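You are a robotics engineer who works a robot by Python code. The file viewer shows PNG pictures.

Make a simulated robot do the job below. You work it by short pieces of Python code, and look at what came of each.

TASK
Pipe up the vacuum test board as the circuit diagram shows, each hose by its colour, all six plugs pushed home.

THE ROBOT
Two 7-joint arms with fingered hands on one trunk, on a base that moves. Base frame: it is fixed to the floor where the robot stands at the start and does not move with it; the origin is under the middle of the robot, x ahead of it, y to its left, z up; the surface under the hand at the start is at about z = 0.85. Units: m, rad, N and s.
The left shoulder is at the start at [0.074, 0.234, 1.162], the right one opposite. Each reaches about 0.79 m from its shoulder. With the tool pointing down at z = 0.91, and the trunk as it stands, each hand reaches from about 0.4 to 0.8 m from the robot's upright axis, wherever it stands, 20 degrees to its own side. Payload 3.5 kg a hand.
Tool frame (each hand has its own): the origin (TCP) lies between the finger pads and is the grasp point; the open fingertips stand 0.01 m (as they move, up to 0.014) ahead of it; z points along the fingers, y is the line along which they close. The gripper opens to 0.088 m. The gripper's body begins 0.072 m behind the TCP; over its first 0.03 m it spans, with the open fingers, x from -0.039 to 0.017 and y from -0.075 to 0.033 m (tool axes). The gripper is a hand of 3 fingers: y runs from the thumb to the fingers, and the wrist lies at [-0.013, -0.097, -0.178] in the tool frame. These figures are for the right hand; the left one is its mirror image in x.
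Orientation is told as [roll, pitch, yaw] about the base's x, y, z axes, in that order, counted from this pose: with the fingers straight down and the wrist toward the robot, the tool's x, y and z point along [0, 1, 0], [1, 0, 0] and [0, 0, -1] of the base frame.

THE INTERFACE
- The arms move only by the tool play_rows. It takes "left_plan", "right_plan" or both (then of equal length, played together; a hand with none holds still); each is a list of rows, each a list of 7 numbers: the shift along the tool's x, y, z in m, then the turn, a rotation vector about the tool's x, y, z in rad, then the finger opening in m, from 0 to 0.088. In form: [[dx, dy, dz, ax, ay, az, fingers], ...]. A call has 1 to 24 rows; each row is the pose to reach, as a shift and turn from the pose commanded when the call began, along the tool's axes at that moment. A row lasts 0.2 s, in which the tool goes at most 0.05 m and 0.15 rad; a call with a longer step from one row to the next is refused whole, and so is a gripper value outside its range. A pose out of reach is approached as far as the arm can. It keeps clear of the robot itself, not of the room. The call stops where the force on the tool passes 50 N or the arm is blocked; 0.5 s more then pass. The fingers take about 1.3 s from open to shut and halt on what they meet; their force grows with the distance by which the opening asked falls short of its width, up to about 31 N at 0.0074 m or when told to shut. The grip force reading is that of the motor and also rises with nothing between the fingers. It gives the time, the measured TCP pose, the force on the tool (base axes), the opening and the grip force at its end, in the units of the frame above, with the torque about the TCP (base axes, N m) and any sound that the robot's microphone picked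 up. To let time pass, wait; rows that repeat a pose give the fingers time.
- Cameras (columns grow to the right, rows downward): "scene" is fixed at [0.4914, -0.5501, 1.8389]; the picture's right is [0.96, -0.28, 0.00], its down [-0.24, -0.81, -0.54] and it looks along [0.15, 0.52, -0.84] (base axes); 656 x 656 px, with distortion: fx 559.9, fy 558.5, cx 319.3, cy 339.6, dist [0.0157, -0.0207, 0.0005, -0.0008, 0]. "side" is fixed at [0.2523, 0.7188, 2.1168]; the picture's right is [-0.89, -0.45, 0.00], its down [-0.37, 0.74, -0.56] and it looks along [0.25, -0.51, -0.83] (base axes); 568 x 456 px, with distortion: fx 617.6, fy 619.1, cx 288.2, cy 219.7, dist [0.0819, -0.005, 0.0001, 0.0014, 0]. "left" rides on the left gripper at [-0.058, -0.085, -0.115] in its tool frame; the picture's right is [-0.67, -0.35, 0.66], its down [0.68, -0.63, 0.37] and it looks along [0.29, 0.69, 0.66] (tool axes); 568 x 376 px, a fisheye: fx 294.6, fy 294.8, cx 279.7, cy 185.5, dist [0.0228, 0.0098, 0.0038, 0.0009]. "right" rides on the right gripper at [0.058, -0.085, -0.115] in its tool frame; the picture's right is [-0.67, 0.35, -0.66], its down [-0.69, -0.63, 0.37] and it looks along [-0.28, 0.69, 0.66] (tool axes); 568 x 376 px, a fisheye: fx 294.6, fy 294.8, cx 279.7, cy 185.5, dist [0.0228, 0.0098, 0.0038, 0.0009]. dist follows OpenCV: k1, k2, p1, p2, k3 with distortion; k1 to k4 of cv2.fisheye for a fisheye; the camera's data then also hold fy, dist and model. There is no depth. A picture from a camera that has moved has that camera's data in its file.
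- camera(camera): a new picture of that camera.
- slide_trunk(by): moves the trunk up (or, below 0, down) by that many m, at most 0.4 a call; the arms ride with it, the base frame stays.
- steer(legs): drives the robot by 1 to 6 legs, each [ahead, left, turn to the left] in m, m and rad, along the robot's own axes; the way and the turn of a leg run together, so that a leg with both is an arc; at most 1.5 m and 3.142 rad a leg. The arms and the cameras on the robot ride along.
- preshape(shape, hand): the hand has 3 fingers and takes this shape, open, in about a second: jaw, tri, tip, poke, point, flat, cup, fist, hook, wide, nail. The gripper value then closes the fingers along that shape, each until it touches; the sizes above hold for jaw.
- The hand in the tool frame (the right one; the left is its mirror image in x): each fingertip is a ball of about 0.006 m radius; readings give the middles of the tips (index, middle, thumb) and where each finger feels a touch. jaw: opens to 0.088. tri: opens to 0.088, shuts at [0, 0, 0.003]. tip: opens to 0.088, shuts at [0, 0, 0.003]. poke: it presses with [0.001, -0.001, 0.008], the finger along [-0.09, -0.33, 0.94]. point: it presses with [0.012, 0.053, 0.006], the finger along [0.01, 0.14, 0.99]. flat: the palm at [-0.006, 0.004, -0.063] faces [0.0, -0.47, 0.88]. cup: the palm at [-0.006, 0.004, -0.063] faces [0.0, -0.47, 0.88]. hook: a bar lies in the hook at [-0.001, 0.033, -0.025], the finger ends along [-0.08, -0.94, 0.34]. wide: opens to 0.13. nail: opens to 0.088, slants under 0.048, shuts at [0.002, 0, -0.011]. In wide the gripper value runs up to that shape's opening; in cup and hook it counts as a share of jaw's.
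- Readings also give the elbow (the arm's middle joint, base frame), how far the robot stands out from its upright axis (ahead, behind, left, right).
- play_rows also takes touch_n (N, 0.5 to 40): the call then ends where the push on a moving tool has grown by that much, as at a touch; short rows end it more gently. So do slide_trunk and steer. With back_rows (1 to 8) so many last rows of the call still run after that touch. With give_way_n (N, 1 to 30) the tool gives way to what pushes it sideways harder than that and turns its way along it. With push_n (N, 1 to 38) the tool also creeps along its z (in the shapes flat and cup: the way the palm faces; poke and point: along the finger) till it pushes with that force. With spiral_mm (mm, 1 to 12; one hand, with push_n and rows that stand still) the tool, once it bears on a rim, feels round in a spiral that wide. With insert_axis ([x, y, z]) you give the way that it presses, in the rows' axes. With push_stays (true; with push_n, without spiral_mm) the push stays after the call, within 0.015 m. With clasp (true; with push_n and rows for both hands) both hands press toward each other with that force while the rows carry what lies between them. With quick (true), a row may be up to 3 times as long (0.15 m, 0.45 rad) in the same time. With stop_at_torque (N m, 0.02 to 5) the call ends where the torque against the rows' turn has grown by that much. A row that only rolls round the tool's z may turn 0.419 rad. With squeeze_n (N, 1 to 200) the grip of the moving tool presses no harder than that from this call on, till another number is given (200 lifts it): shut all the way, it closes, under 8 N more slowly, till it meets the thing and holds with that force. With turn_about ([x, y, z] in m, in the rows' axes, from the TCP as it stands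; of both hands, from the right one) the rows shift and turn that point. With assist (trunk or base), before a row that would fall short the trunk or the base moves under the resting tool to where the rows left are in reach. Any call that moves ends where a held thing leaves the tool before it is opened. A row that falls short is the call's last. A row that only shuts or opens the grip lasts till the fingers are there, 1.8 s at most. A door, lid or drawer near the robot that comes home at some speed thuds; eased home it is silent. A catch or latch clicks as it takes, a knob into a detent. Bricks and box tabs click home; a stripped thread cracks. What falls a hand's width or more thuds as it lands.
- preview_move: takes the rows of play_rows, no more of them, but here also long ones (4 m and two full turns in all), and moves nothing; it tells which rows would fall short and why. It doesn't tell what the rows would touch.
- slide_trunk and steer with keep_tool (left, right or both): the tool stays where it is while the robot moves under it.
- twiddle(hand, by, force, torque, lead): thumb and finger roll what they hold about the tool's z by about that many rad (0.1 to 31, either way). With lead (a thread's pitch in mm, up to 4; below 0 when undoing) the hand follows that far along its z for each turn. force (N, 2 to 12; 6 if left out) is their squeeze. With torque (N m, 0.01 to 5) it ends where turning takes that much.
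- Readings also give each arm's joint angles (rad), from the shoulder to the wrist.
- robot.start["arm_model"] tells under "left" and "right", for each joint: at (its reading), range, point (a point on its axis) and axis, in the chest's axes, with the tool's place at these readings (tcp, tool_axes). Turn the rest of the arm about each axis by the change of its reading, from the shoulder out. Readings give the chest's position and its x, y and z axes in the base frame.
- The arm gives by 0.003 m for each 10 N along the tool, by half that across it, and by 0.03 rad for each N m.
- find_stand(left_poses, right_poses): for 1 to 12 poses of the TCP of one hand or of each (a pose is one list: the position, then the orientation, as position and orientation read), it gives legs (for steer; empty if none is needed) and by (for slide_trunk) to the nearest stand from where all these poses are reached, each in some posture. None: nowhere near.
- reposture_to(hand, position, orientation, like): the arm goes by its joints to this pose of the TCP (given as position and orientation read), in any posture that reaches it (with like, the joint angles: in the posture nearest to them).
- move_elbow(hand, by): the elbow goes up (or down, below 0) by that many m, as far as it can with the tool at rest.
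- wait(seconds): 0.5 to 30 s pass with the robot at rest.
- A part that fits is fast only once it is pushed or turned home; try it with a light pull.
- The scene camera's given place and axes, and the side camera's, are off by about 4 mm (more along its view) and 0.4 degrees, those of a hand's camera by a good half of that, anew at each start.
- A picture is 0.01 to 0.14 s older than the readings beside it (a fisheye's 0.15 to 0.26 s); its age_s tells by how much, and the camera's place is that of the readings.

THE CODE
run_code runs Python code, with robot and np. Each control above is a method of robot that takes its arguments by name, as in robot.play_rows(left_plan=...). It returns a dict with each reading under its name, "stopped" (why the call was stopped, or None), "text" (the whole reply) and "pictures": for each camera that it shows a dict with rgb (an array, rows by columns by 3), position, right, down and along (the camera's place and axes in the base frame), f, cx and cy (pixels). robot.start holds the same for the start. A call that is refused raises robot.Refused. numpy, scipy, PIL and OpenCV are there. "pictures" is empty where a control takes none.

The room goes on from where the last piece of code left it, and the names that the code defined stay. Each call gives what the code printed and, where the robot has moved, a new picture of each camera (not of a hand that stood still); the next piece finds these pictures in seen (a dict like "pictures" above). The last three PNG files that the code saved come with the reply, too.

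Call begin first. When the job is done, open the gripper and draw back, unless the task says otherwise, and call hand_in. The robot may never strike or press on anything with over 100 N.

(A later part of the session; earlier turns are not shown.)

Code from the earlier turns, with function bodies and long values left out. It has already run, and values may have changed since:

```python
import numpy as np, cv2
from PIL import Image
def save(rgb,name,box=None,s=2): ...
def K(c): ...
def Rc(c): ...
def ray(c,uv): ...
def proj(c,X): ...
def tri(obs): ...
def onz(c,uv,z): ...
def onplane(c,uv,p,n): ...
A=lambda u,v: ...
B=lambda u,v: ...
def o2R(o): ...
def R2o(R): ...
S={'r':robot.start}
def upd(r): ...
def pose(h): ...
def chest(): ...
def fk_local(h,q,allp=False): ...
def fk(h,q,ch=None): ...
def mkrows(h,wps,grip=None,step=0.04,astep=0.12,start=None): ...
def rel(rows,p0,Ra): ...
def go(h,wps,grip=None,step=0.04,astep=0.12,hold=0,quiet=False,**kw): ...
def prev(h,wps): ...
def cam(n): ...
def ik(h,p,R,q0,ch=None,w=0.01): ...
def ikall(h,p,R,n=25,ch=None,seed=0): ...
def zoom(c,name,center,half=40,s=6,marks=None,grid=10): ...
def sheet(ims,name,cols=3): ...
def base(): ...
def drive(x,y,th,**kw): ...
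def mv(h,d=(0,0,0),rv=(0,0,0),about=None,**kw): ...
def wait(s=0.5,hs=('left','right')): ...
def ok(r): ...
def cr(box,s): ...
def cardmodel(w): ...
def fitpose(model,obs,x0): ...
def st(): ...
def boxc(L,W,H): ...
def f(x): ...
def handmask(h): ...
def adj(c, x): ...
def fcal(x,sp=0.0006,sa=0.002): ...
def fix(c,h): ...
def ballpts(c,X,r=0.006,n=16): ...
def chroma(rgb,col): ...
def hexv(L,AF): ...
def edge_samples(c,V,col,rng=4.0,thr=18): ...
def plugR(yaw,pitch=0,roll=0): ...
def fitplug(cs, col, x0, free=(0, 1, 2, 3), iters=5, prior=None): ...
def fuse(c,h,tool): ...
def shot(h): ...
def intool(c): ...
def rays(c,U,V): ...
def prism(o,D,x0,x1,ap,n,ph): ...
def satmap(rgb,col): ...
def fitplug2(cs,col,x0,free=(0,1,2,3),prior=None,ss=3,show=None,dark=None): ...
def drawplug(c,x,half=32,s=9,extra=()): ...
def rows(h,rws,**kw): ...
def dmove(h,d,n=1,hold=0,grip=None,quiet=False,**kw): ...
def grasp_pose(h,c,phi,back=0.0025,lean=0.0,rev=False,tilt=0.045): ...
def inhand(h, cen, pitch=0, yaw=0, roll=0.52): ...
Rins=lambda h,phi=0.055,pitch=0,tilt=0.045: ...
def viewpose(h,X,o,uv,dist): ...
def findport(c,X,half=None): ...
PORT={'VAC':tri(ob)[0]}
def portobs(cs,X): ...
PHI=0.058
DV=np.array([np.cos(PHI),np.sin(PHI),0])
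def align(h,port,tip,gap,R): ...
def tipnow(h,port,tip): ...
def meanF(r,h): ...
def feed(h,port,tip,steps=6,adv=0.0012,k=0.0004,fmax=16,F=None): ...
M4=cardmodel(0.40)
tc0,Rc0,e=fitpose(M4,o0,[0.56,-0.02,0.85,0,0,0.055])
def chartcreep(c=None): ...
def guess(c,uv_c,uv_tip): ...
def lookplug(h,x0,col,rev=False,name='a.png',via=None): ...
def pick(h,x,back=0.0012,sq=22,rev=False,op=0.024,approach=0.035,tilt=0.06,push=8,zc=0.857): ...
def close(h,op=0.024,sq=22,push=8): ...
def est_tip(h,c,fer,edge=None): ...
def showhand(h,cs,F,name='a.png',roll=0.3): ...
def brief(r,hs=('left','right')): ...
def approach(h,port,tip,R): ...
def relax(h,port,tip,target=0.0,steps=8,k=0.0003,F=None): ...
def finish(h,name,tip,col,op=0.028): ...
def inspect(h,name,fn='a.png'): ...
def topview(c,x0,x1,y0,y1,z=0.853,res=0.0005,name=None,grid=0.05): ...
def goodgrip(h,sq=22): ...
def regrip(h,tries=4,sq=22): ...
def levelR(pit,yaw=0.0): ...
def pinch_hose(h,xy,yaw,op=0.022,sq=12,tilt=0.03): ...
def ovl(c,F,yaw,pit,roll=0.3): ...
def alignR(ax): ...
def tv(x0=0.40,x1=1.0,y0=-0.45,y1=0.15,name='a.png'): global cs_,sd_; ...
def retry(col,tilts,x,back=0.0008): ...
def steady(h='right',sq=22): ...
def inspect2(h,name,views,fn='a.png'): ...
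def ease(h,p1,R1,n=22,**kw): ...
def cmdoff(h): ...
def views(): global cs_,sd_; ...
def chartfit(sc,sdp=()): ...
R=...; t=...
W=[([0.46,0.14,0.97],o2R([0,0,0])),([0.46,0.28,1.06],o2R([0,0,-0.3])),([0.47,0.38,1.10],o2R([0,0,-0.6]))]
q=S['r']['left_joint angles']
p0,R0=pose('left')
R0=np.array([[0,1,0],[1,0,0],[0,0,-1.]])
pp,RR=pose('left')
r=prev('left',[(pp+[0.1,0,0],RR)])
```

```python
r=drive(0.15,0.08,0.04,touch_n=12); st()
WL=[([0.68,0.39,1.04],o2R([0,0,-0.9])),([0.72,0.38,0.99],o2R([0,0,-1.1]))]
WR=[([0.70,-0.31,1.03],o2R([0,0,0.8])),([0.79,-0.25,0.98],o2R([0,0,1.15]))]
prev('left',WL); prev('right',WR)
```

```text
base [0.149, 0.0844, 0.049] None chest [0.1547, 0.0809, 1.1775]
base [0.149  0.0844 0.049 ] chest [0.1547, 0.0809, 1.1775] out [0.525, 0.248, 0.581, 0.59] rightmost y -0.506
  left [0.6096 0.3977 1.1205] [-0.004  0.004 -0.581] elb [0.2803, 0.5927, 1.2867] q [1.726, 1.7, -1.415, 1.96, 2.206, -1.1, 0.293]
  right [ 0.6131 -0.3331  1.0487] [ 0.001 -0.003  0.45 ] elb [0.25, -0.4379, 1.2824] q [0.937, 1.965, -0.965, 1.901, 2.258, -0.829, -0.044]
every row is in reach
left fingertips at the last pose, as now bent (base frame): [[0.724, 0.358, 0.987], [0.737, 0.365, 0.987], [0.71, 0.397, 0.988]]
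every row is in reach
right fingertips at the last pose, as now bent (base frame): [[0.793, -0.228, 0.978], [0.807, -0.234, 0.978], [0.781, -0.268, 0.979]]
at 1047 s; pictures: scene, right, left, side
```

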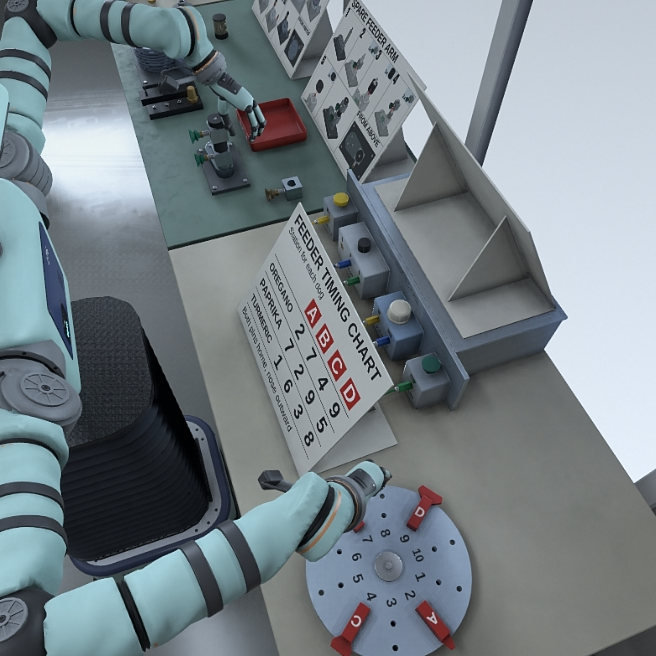

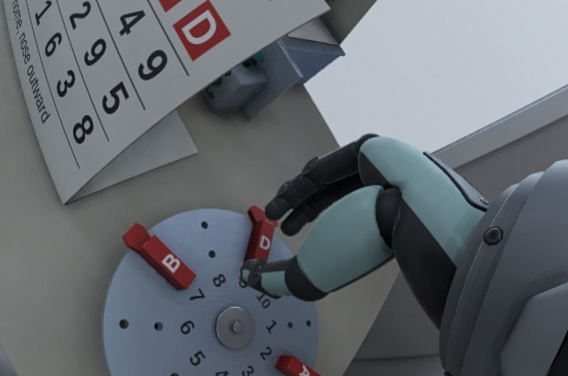

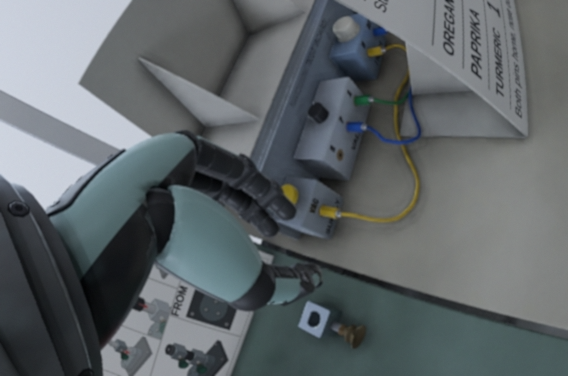

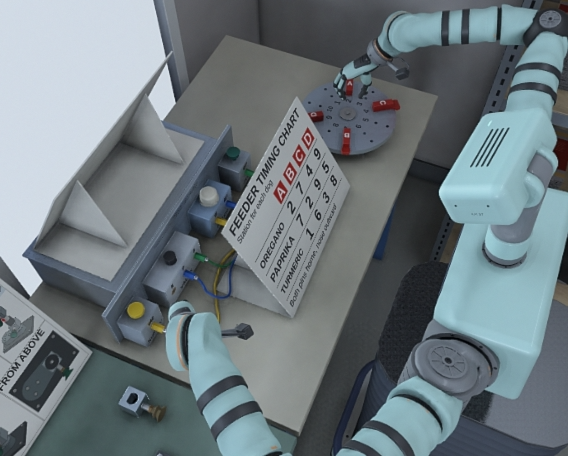

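```python
r=ok(go('left',WL,step=0.02,hold=1)); cl1=shot('left')
r=ok(go('right',WR,step=0.02,hold=1)); cr1=shot('right'); st()
def seat(c,n,half=24):
    x0=np.array(list(PORT[n]-0.0133*DV)+[PHI,0,0.3,0.0255,0.0138]); s=int(240/half)//1
    return [drawplug(c,x0,half,s//1),zoom(c,None,proj(c,x0[:3]),half,s//1)]
A=[seat(cl1,'VAC',30),seat(cl1,'P',20),seat(cl1,'A',20)]; sheet([a[0] for a in A]+[a[1] for a in A],'a.png',3)
B=[seat(cr1,'CUP',24),seat(cr1,'OUT',16),seat(cr1,'IN',16)]; sheet([a[0] for a in B]+[a[1] for a in B],'b.png',3)
sheet([Image.fromarray(cl1['rgb']).resize((1136,752),Image.LANCZOS),Image.fromarray(cr1['rgb']).resize((1136,752),Image.LANCZOS)],'c.png',1)
```

```text
left p [0.7198 0.3795 0.9905] o [ 0.001  0.001 -1.1  ] F [-0.1, 0.1, 0.3] T [0.03, 0.02, 0.0] w 0.0294 gf 0.0 touch None
right p [ 0.7887 -0.249   0.9788] o [ 0.003 -0.003  1.152] F [-0.4, 0.0, -0.5] T [0.0, 0.01, -0.04] w 0.028 gf 0.2 touch None
base [0.1488 0.0844 0.049 ] chest [0.1572, 0.0807, 1.1752] out [0.662, 0.248, 0.516, 0.508] rightmost y -0.424
  left [0.7197 0.3797 0.9908] [ 0.001  0.001 -1.1  ] elb [0.4078, 0.5436, 1.2084] q [1.438, 1.194, -1.353, 1.297, 2.517, -1.164, -0.611]
  right [ 0.7887 -0.249   0.9788] [ 0.003 -0.003  1.152] elb [0.4698, -0.3245, 1.1561] q [1.271, 0.997, -0.908, 0.752, 2.44, -1.59, -0.71]
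at 1053 s; pictures: scene, right, left, side, a.png, b.png, c.png
```

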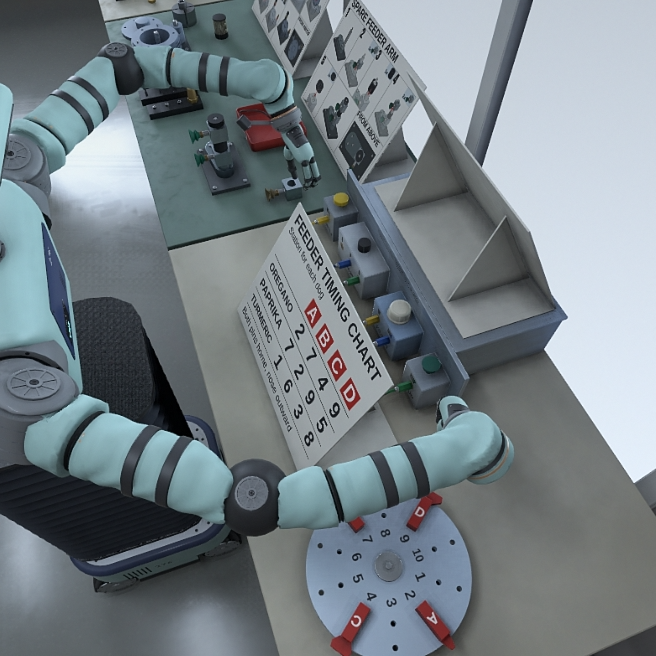

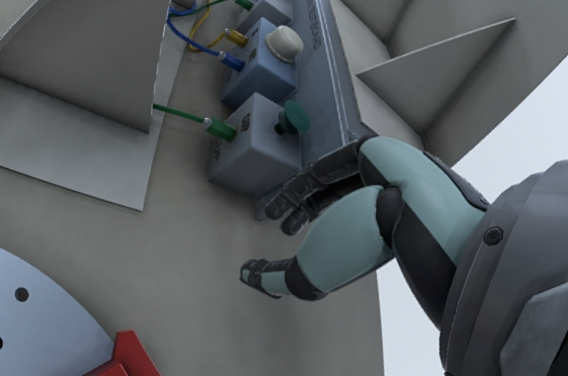

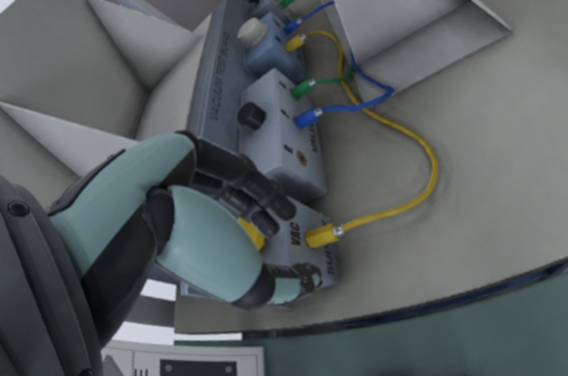

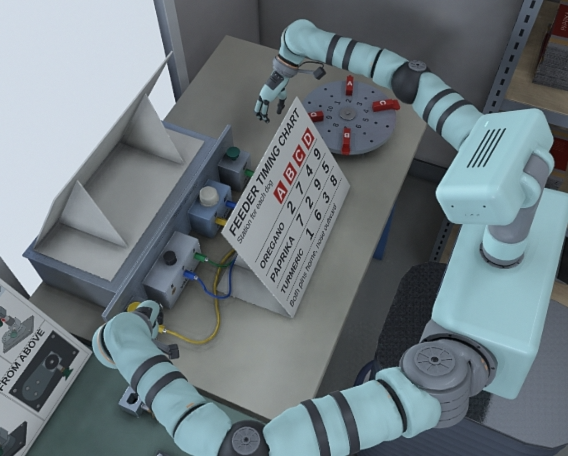

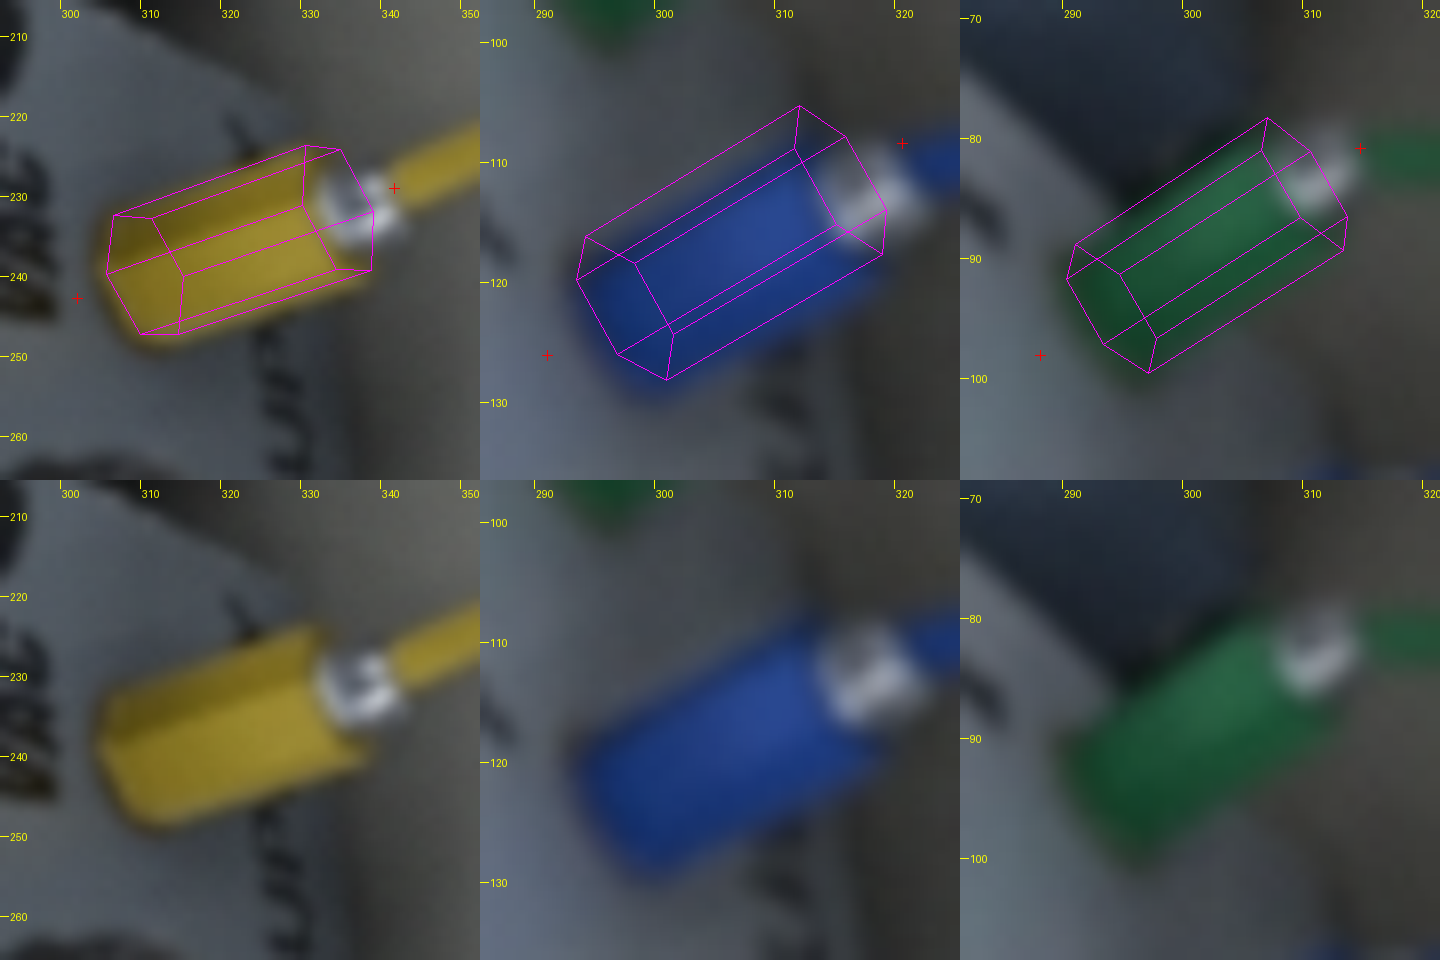

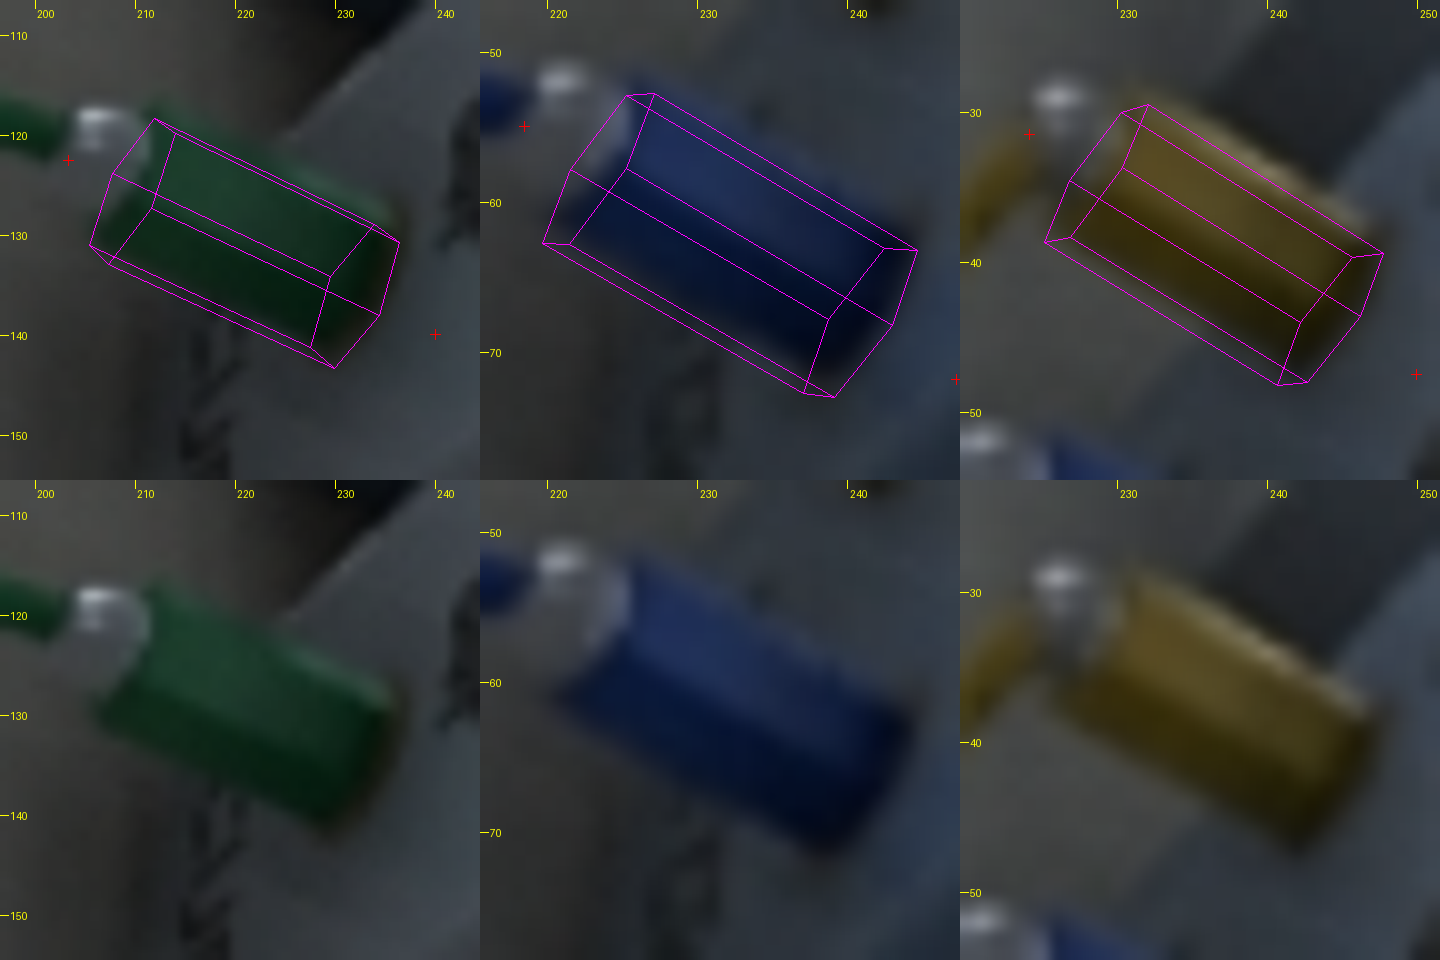

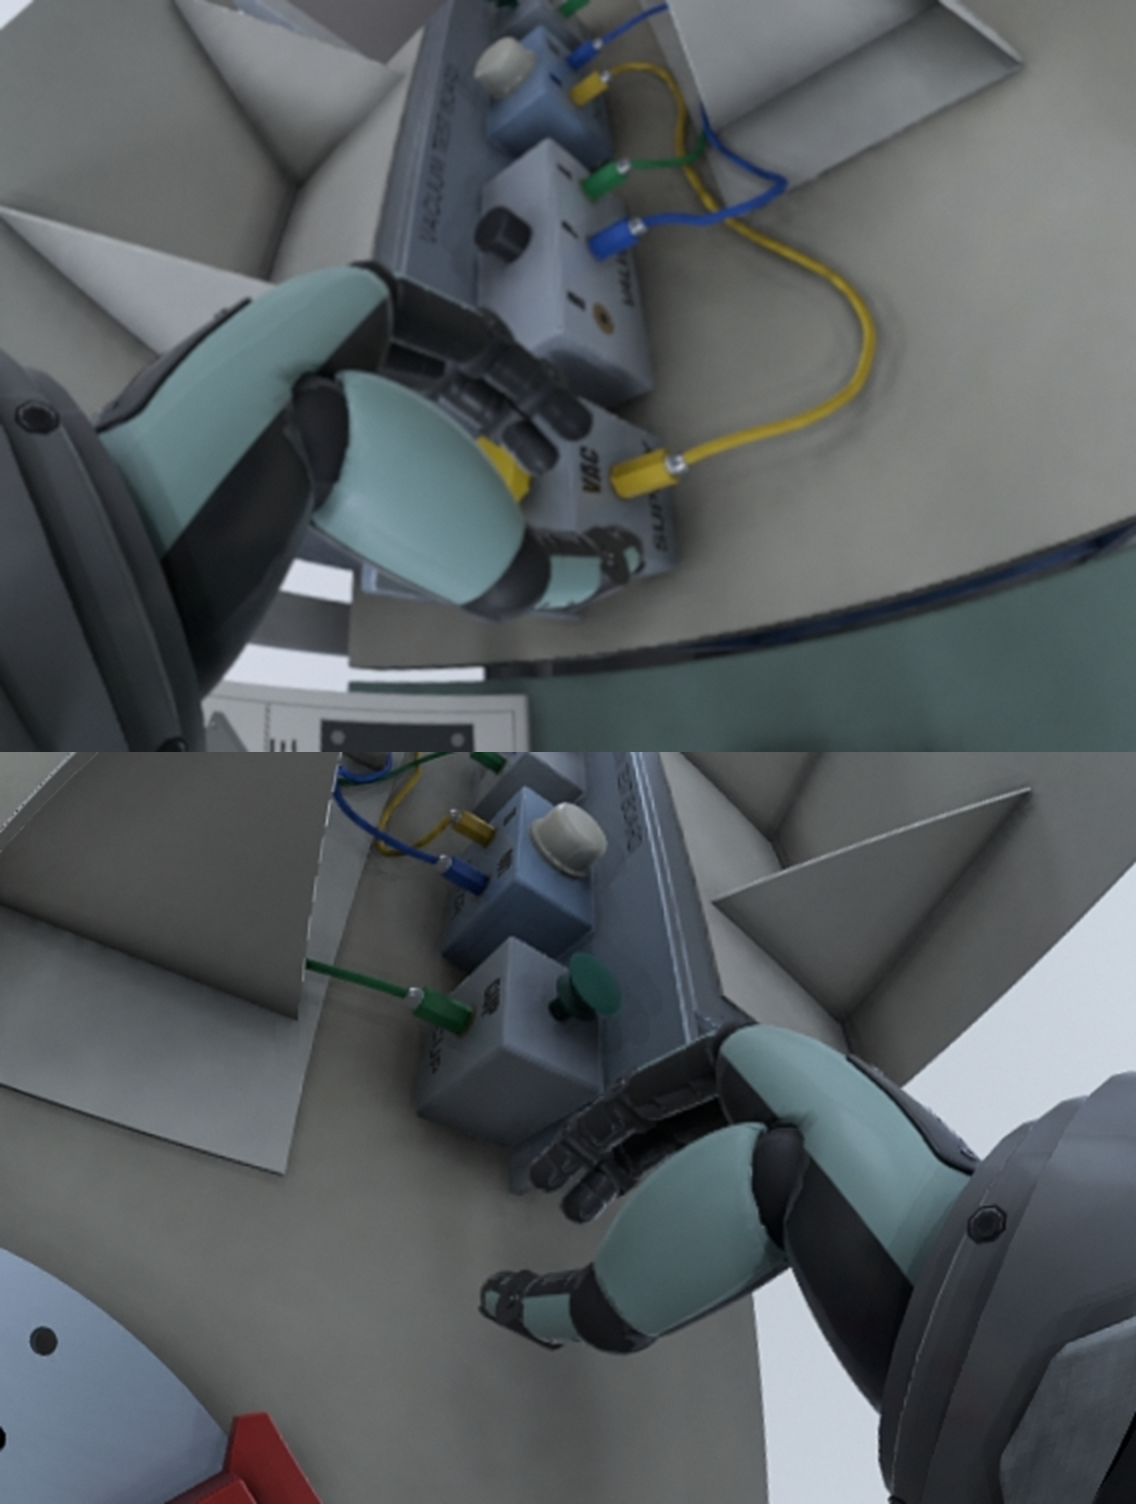

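```python
r=ok(go('right',[([0.72,-0.31,1.03],o2R([0,0,0.85])),([0.63,-0.335,1.06],o2R([0,0,0.5]))],step=0.02,hold=1))
r=ok(go('left',[([0.68,0.39,1.06],o2R([0,0,-0.9])),([0.61,0.40,1.13],o2R([0,0,-0.6]))],step=0.02,hold=1))
r=drive(0.0,0.08,0.04,touch_n=12)
for h in ('left','right'): r=dmove(h,[0,0,0],grip=0.08,hold=6)
r=wait(2.0); st()
cs_=cam('scene'); sd_=cam('side'); s0=robot.start['pictures']
sheet([Image.fromarray(s0['scene']['rgb']),Image.fromarray(cs_['rgb'])],'a.png',2)
sheet([Image.fromarray(s0['side']['rgb']),Image.fromarray(sd_['rgb'])],'b.png',2)
def dif(a,b):
    a=cv2.GaussianBlur(a.astype(np.float32),(0,0),1); b=cv2.GaussianBlur(b.astype(np.float32),(0,0),1); b*=np.median(a,(0,1))/np.median(b,(0,1))
    return Image.fromarray(np.clip(np.abs(a-b)*4,0,255).astype(np.uint8))
sheet([dif(s0['scene']['rgb'],cs_['rgb']),dif(s0['side']['rgb'],sd_['rgb'])],'c.png',2)
```

```text
right p [ 0.6282 -0.3367  1.0613] o [-0.001 -0.001  0.497] F [-0.4, 0.2, -0.7] T [0.01, 0.01, 0.0] w 0.028 gf 0.0 touch None
left p [0.6099 0.4001 1.1275] o [-0.002  0.002 -0.599] F [-0.1, -0.4, 0.0] T [0.01, 0.02, -0.02] w 0.0294 gf 0.0 touch None
base [0.0041, 0.0799, 0.031] None chest [0.0097, 0.0775, 1.1756]
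left p [0.4689 0.3922 1.1282] o [ 0.     0.001 -0.615] F [0.8, -0.1, -0.2] T [0.0, 0.03, -0.02] w 0.0782 gf 0.0 touch None
right p [ 0.4786 -0.3438  1.0622] o [-0.002 -0.002  0.486] F [-0.5, 0.0, -0.5] T [0.01, -0.01, 0.02] w 0.0811 gf 0.1 touch None
left meanF [0.12, 0.02, 0.13] T [-0.01, 0.01, -0.02] w 0.0782 touch None
right meanF [-0.01, 0.12, -0.02] T [0.02, 0.01, -0.02] w 0.0811 touch None
base [0.0043 0.0799 0.031 ] chest [0.0093, 0.0776, 1.1757] out [0.534, 0.251, 0.581, 0.591] rightmost y -0.511
  left [0.4689 0.3922 1.1282] [ 0.     0.001 -0.615] elb [0.1408, 0.5946, 1.2828] q [1.709, 1.702, -1.372, 1.937, 2.248, -1.138, 0.264]
  right [ 0.4786 -0.3438  1.0622] [-0.002 -0.002  0.486] elb [0.1141, -0.4451, 1.2712] q [0.946, 1.901, -0.906, 1.805, 2.313, -0.946, -0.08]
at 1069 s; pictures: scene, right, left, side, a.png, b.png, c.png
```

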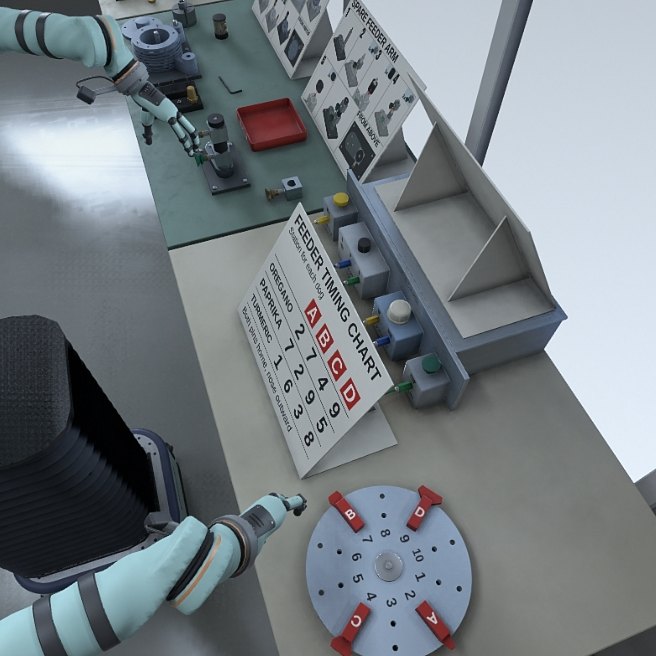

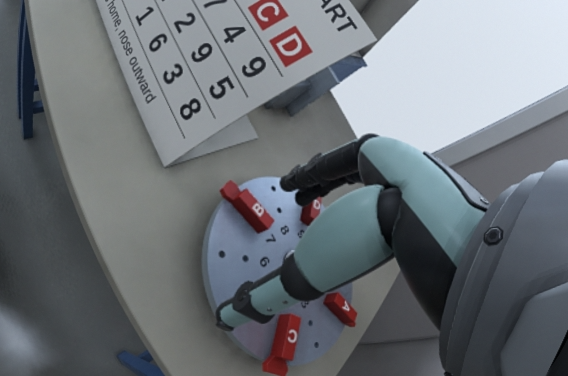

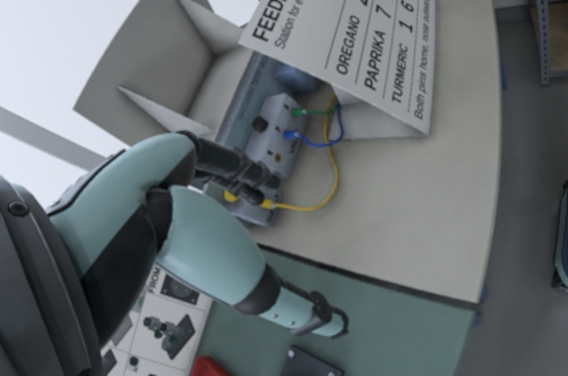

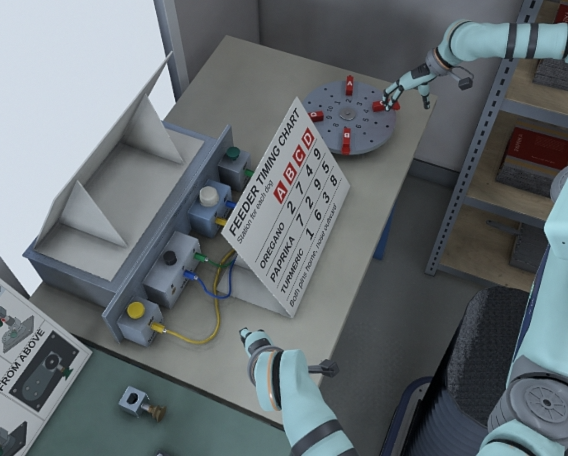

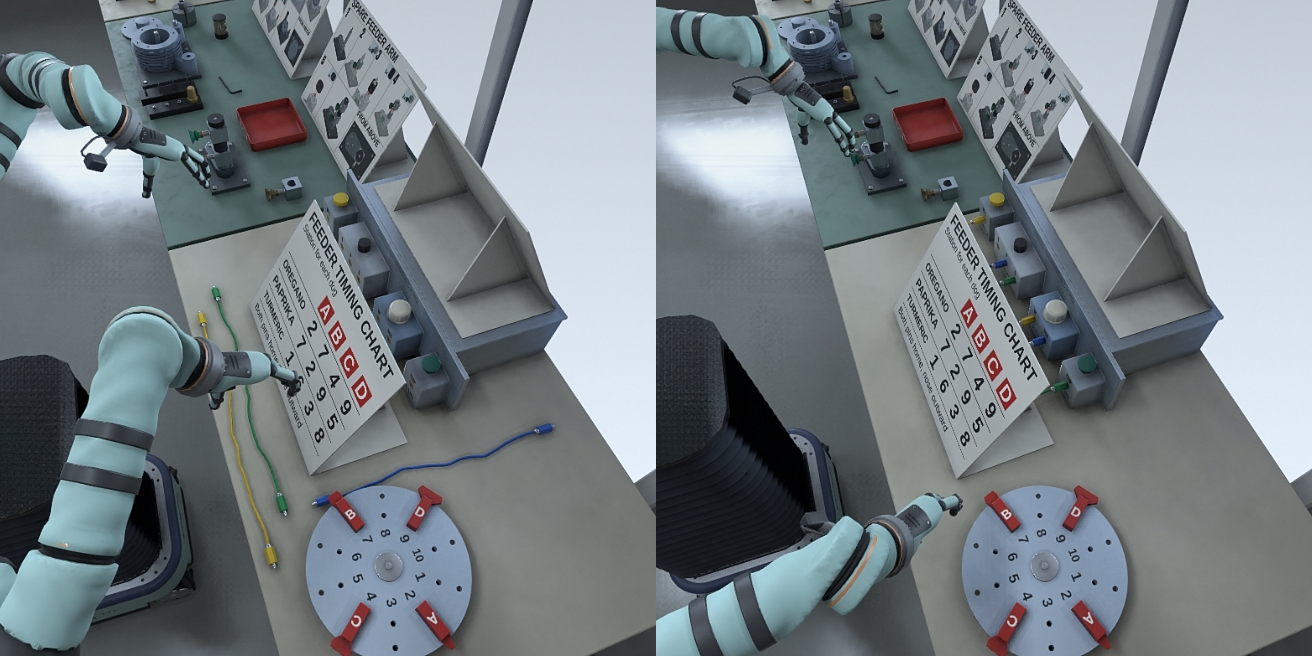

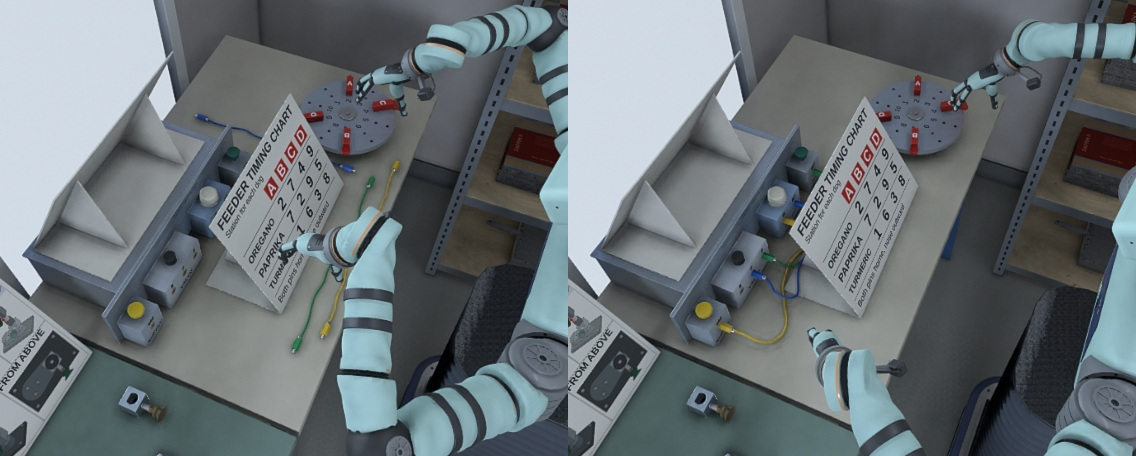

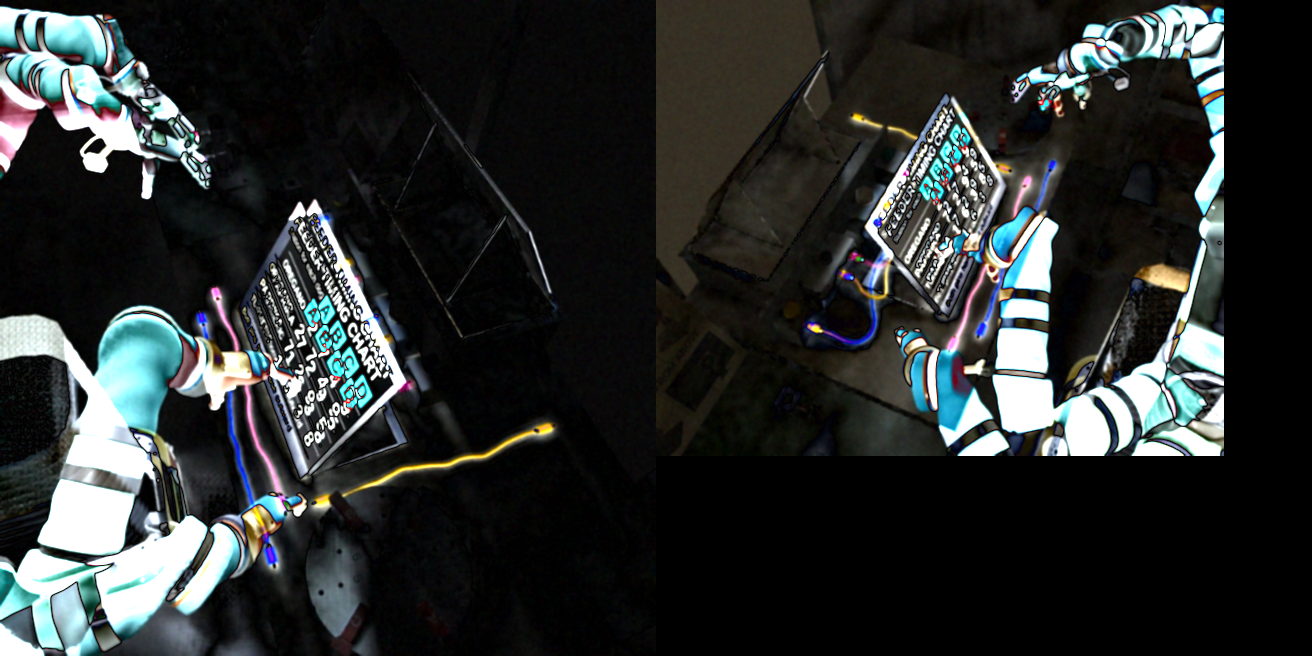

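Request:
hand_in()

```text
Handed in.
```

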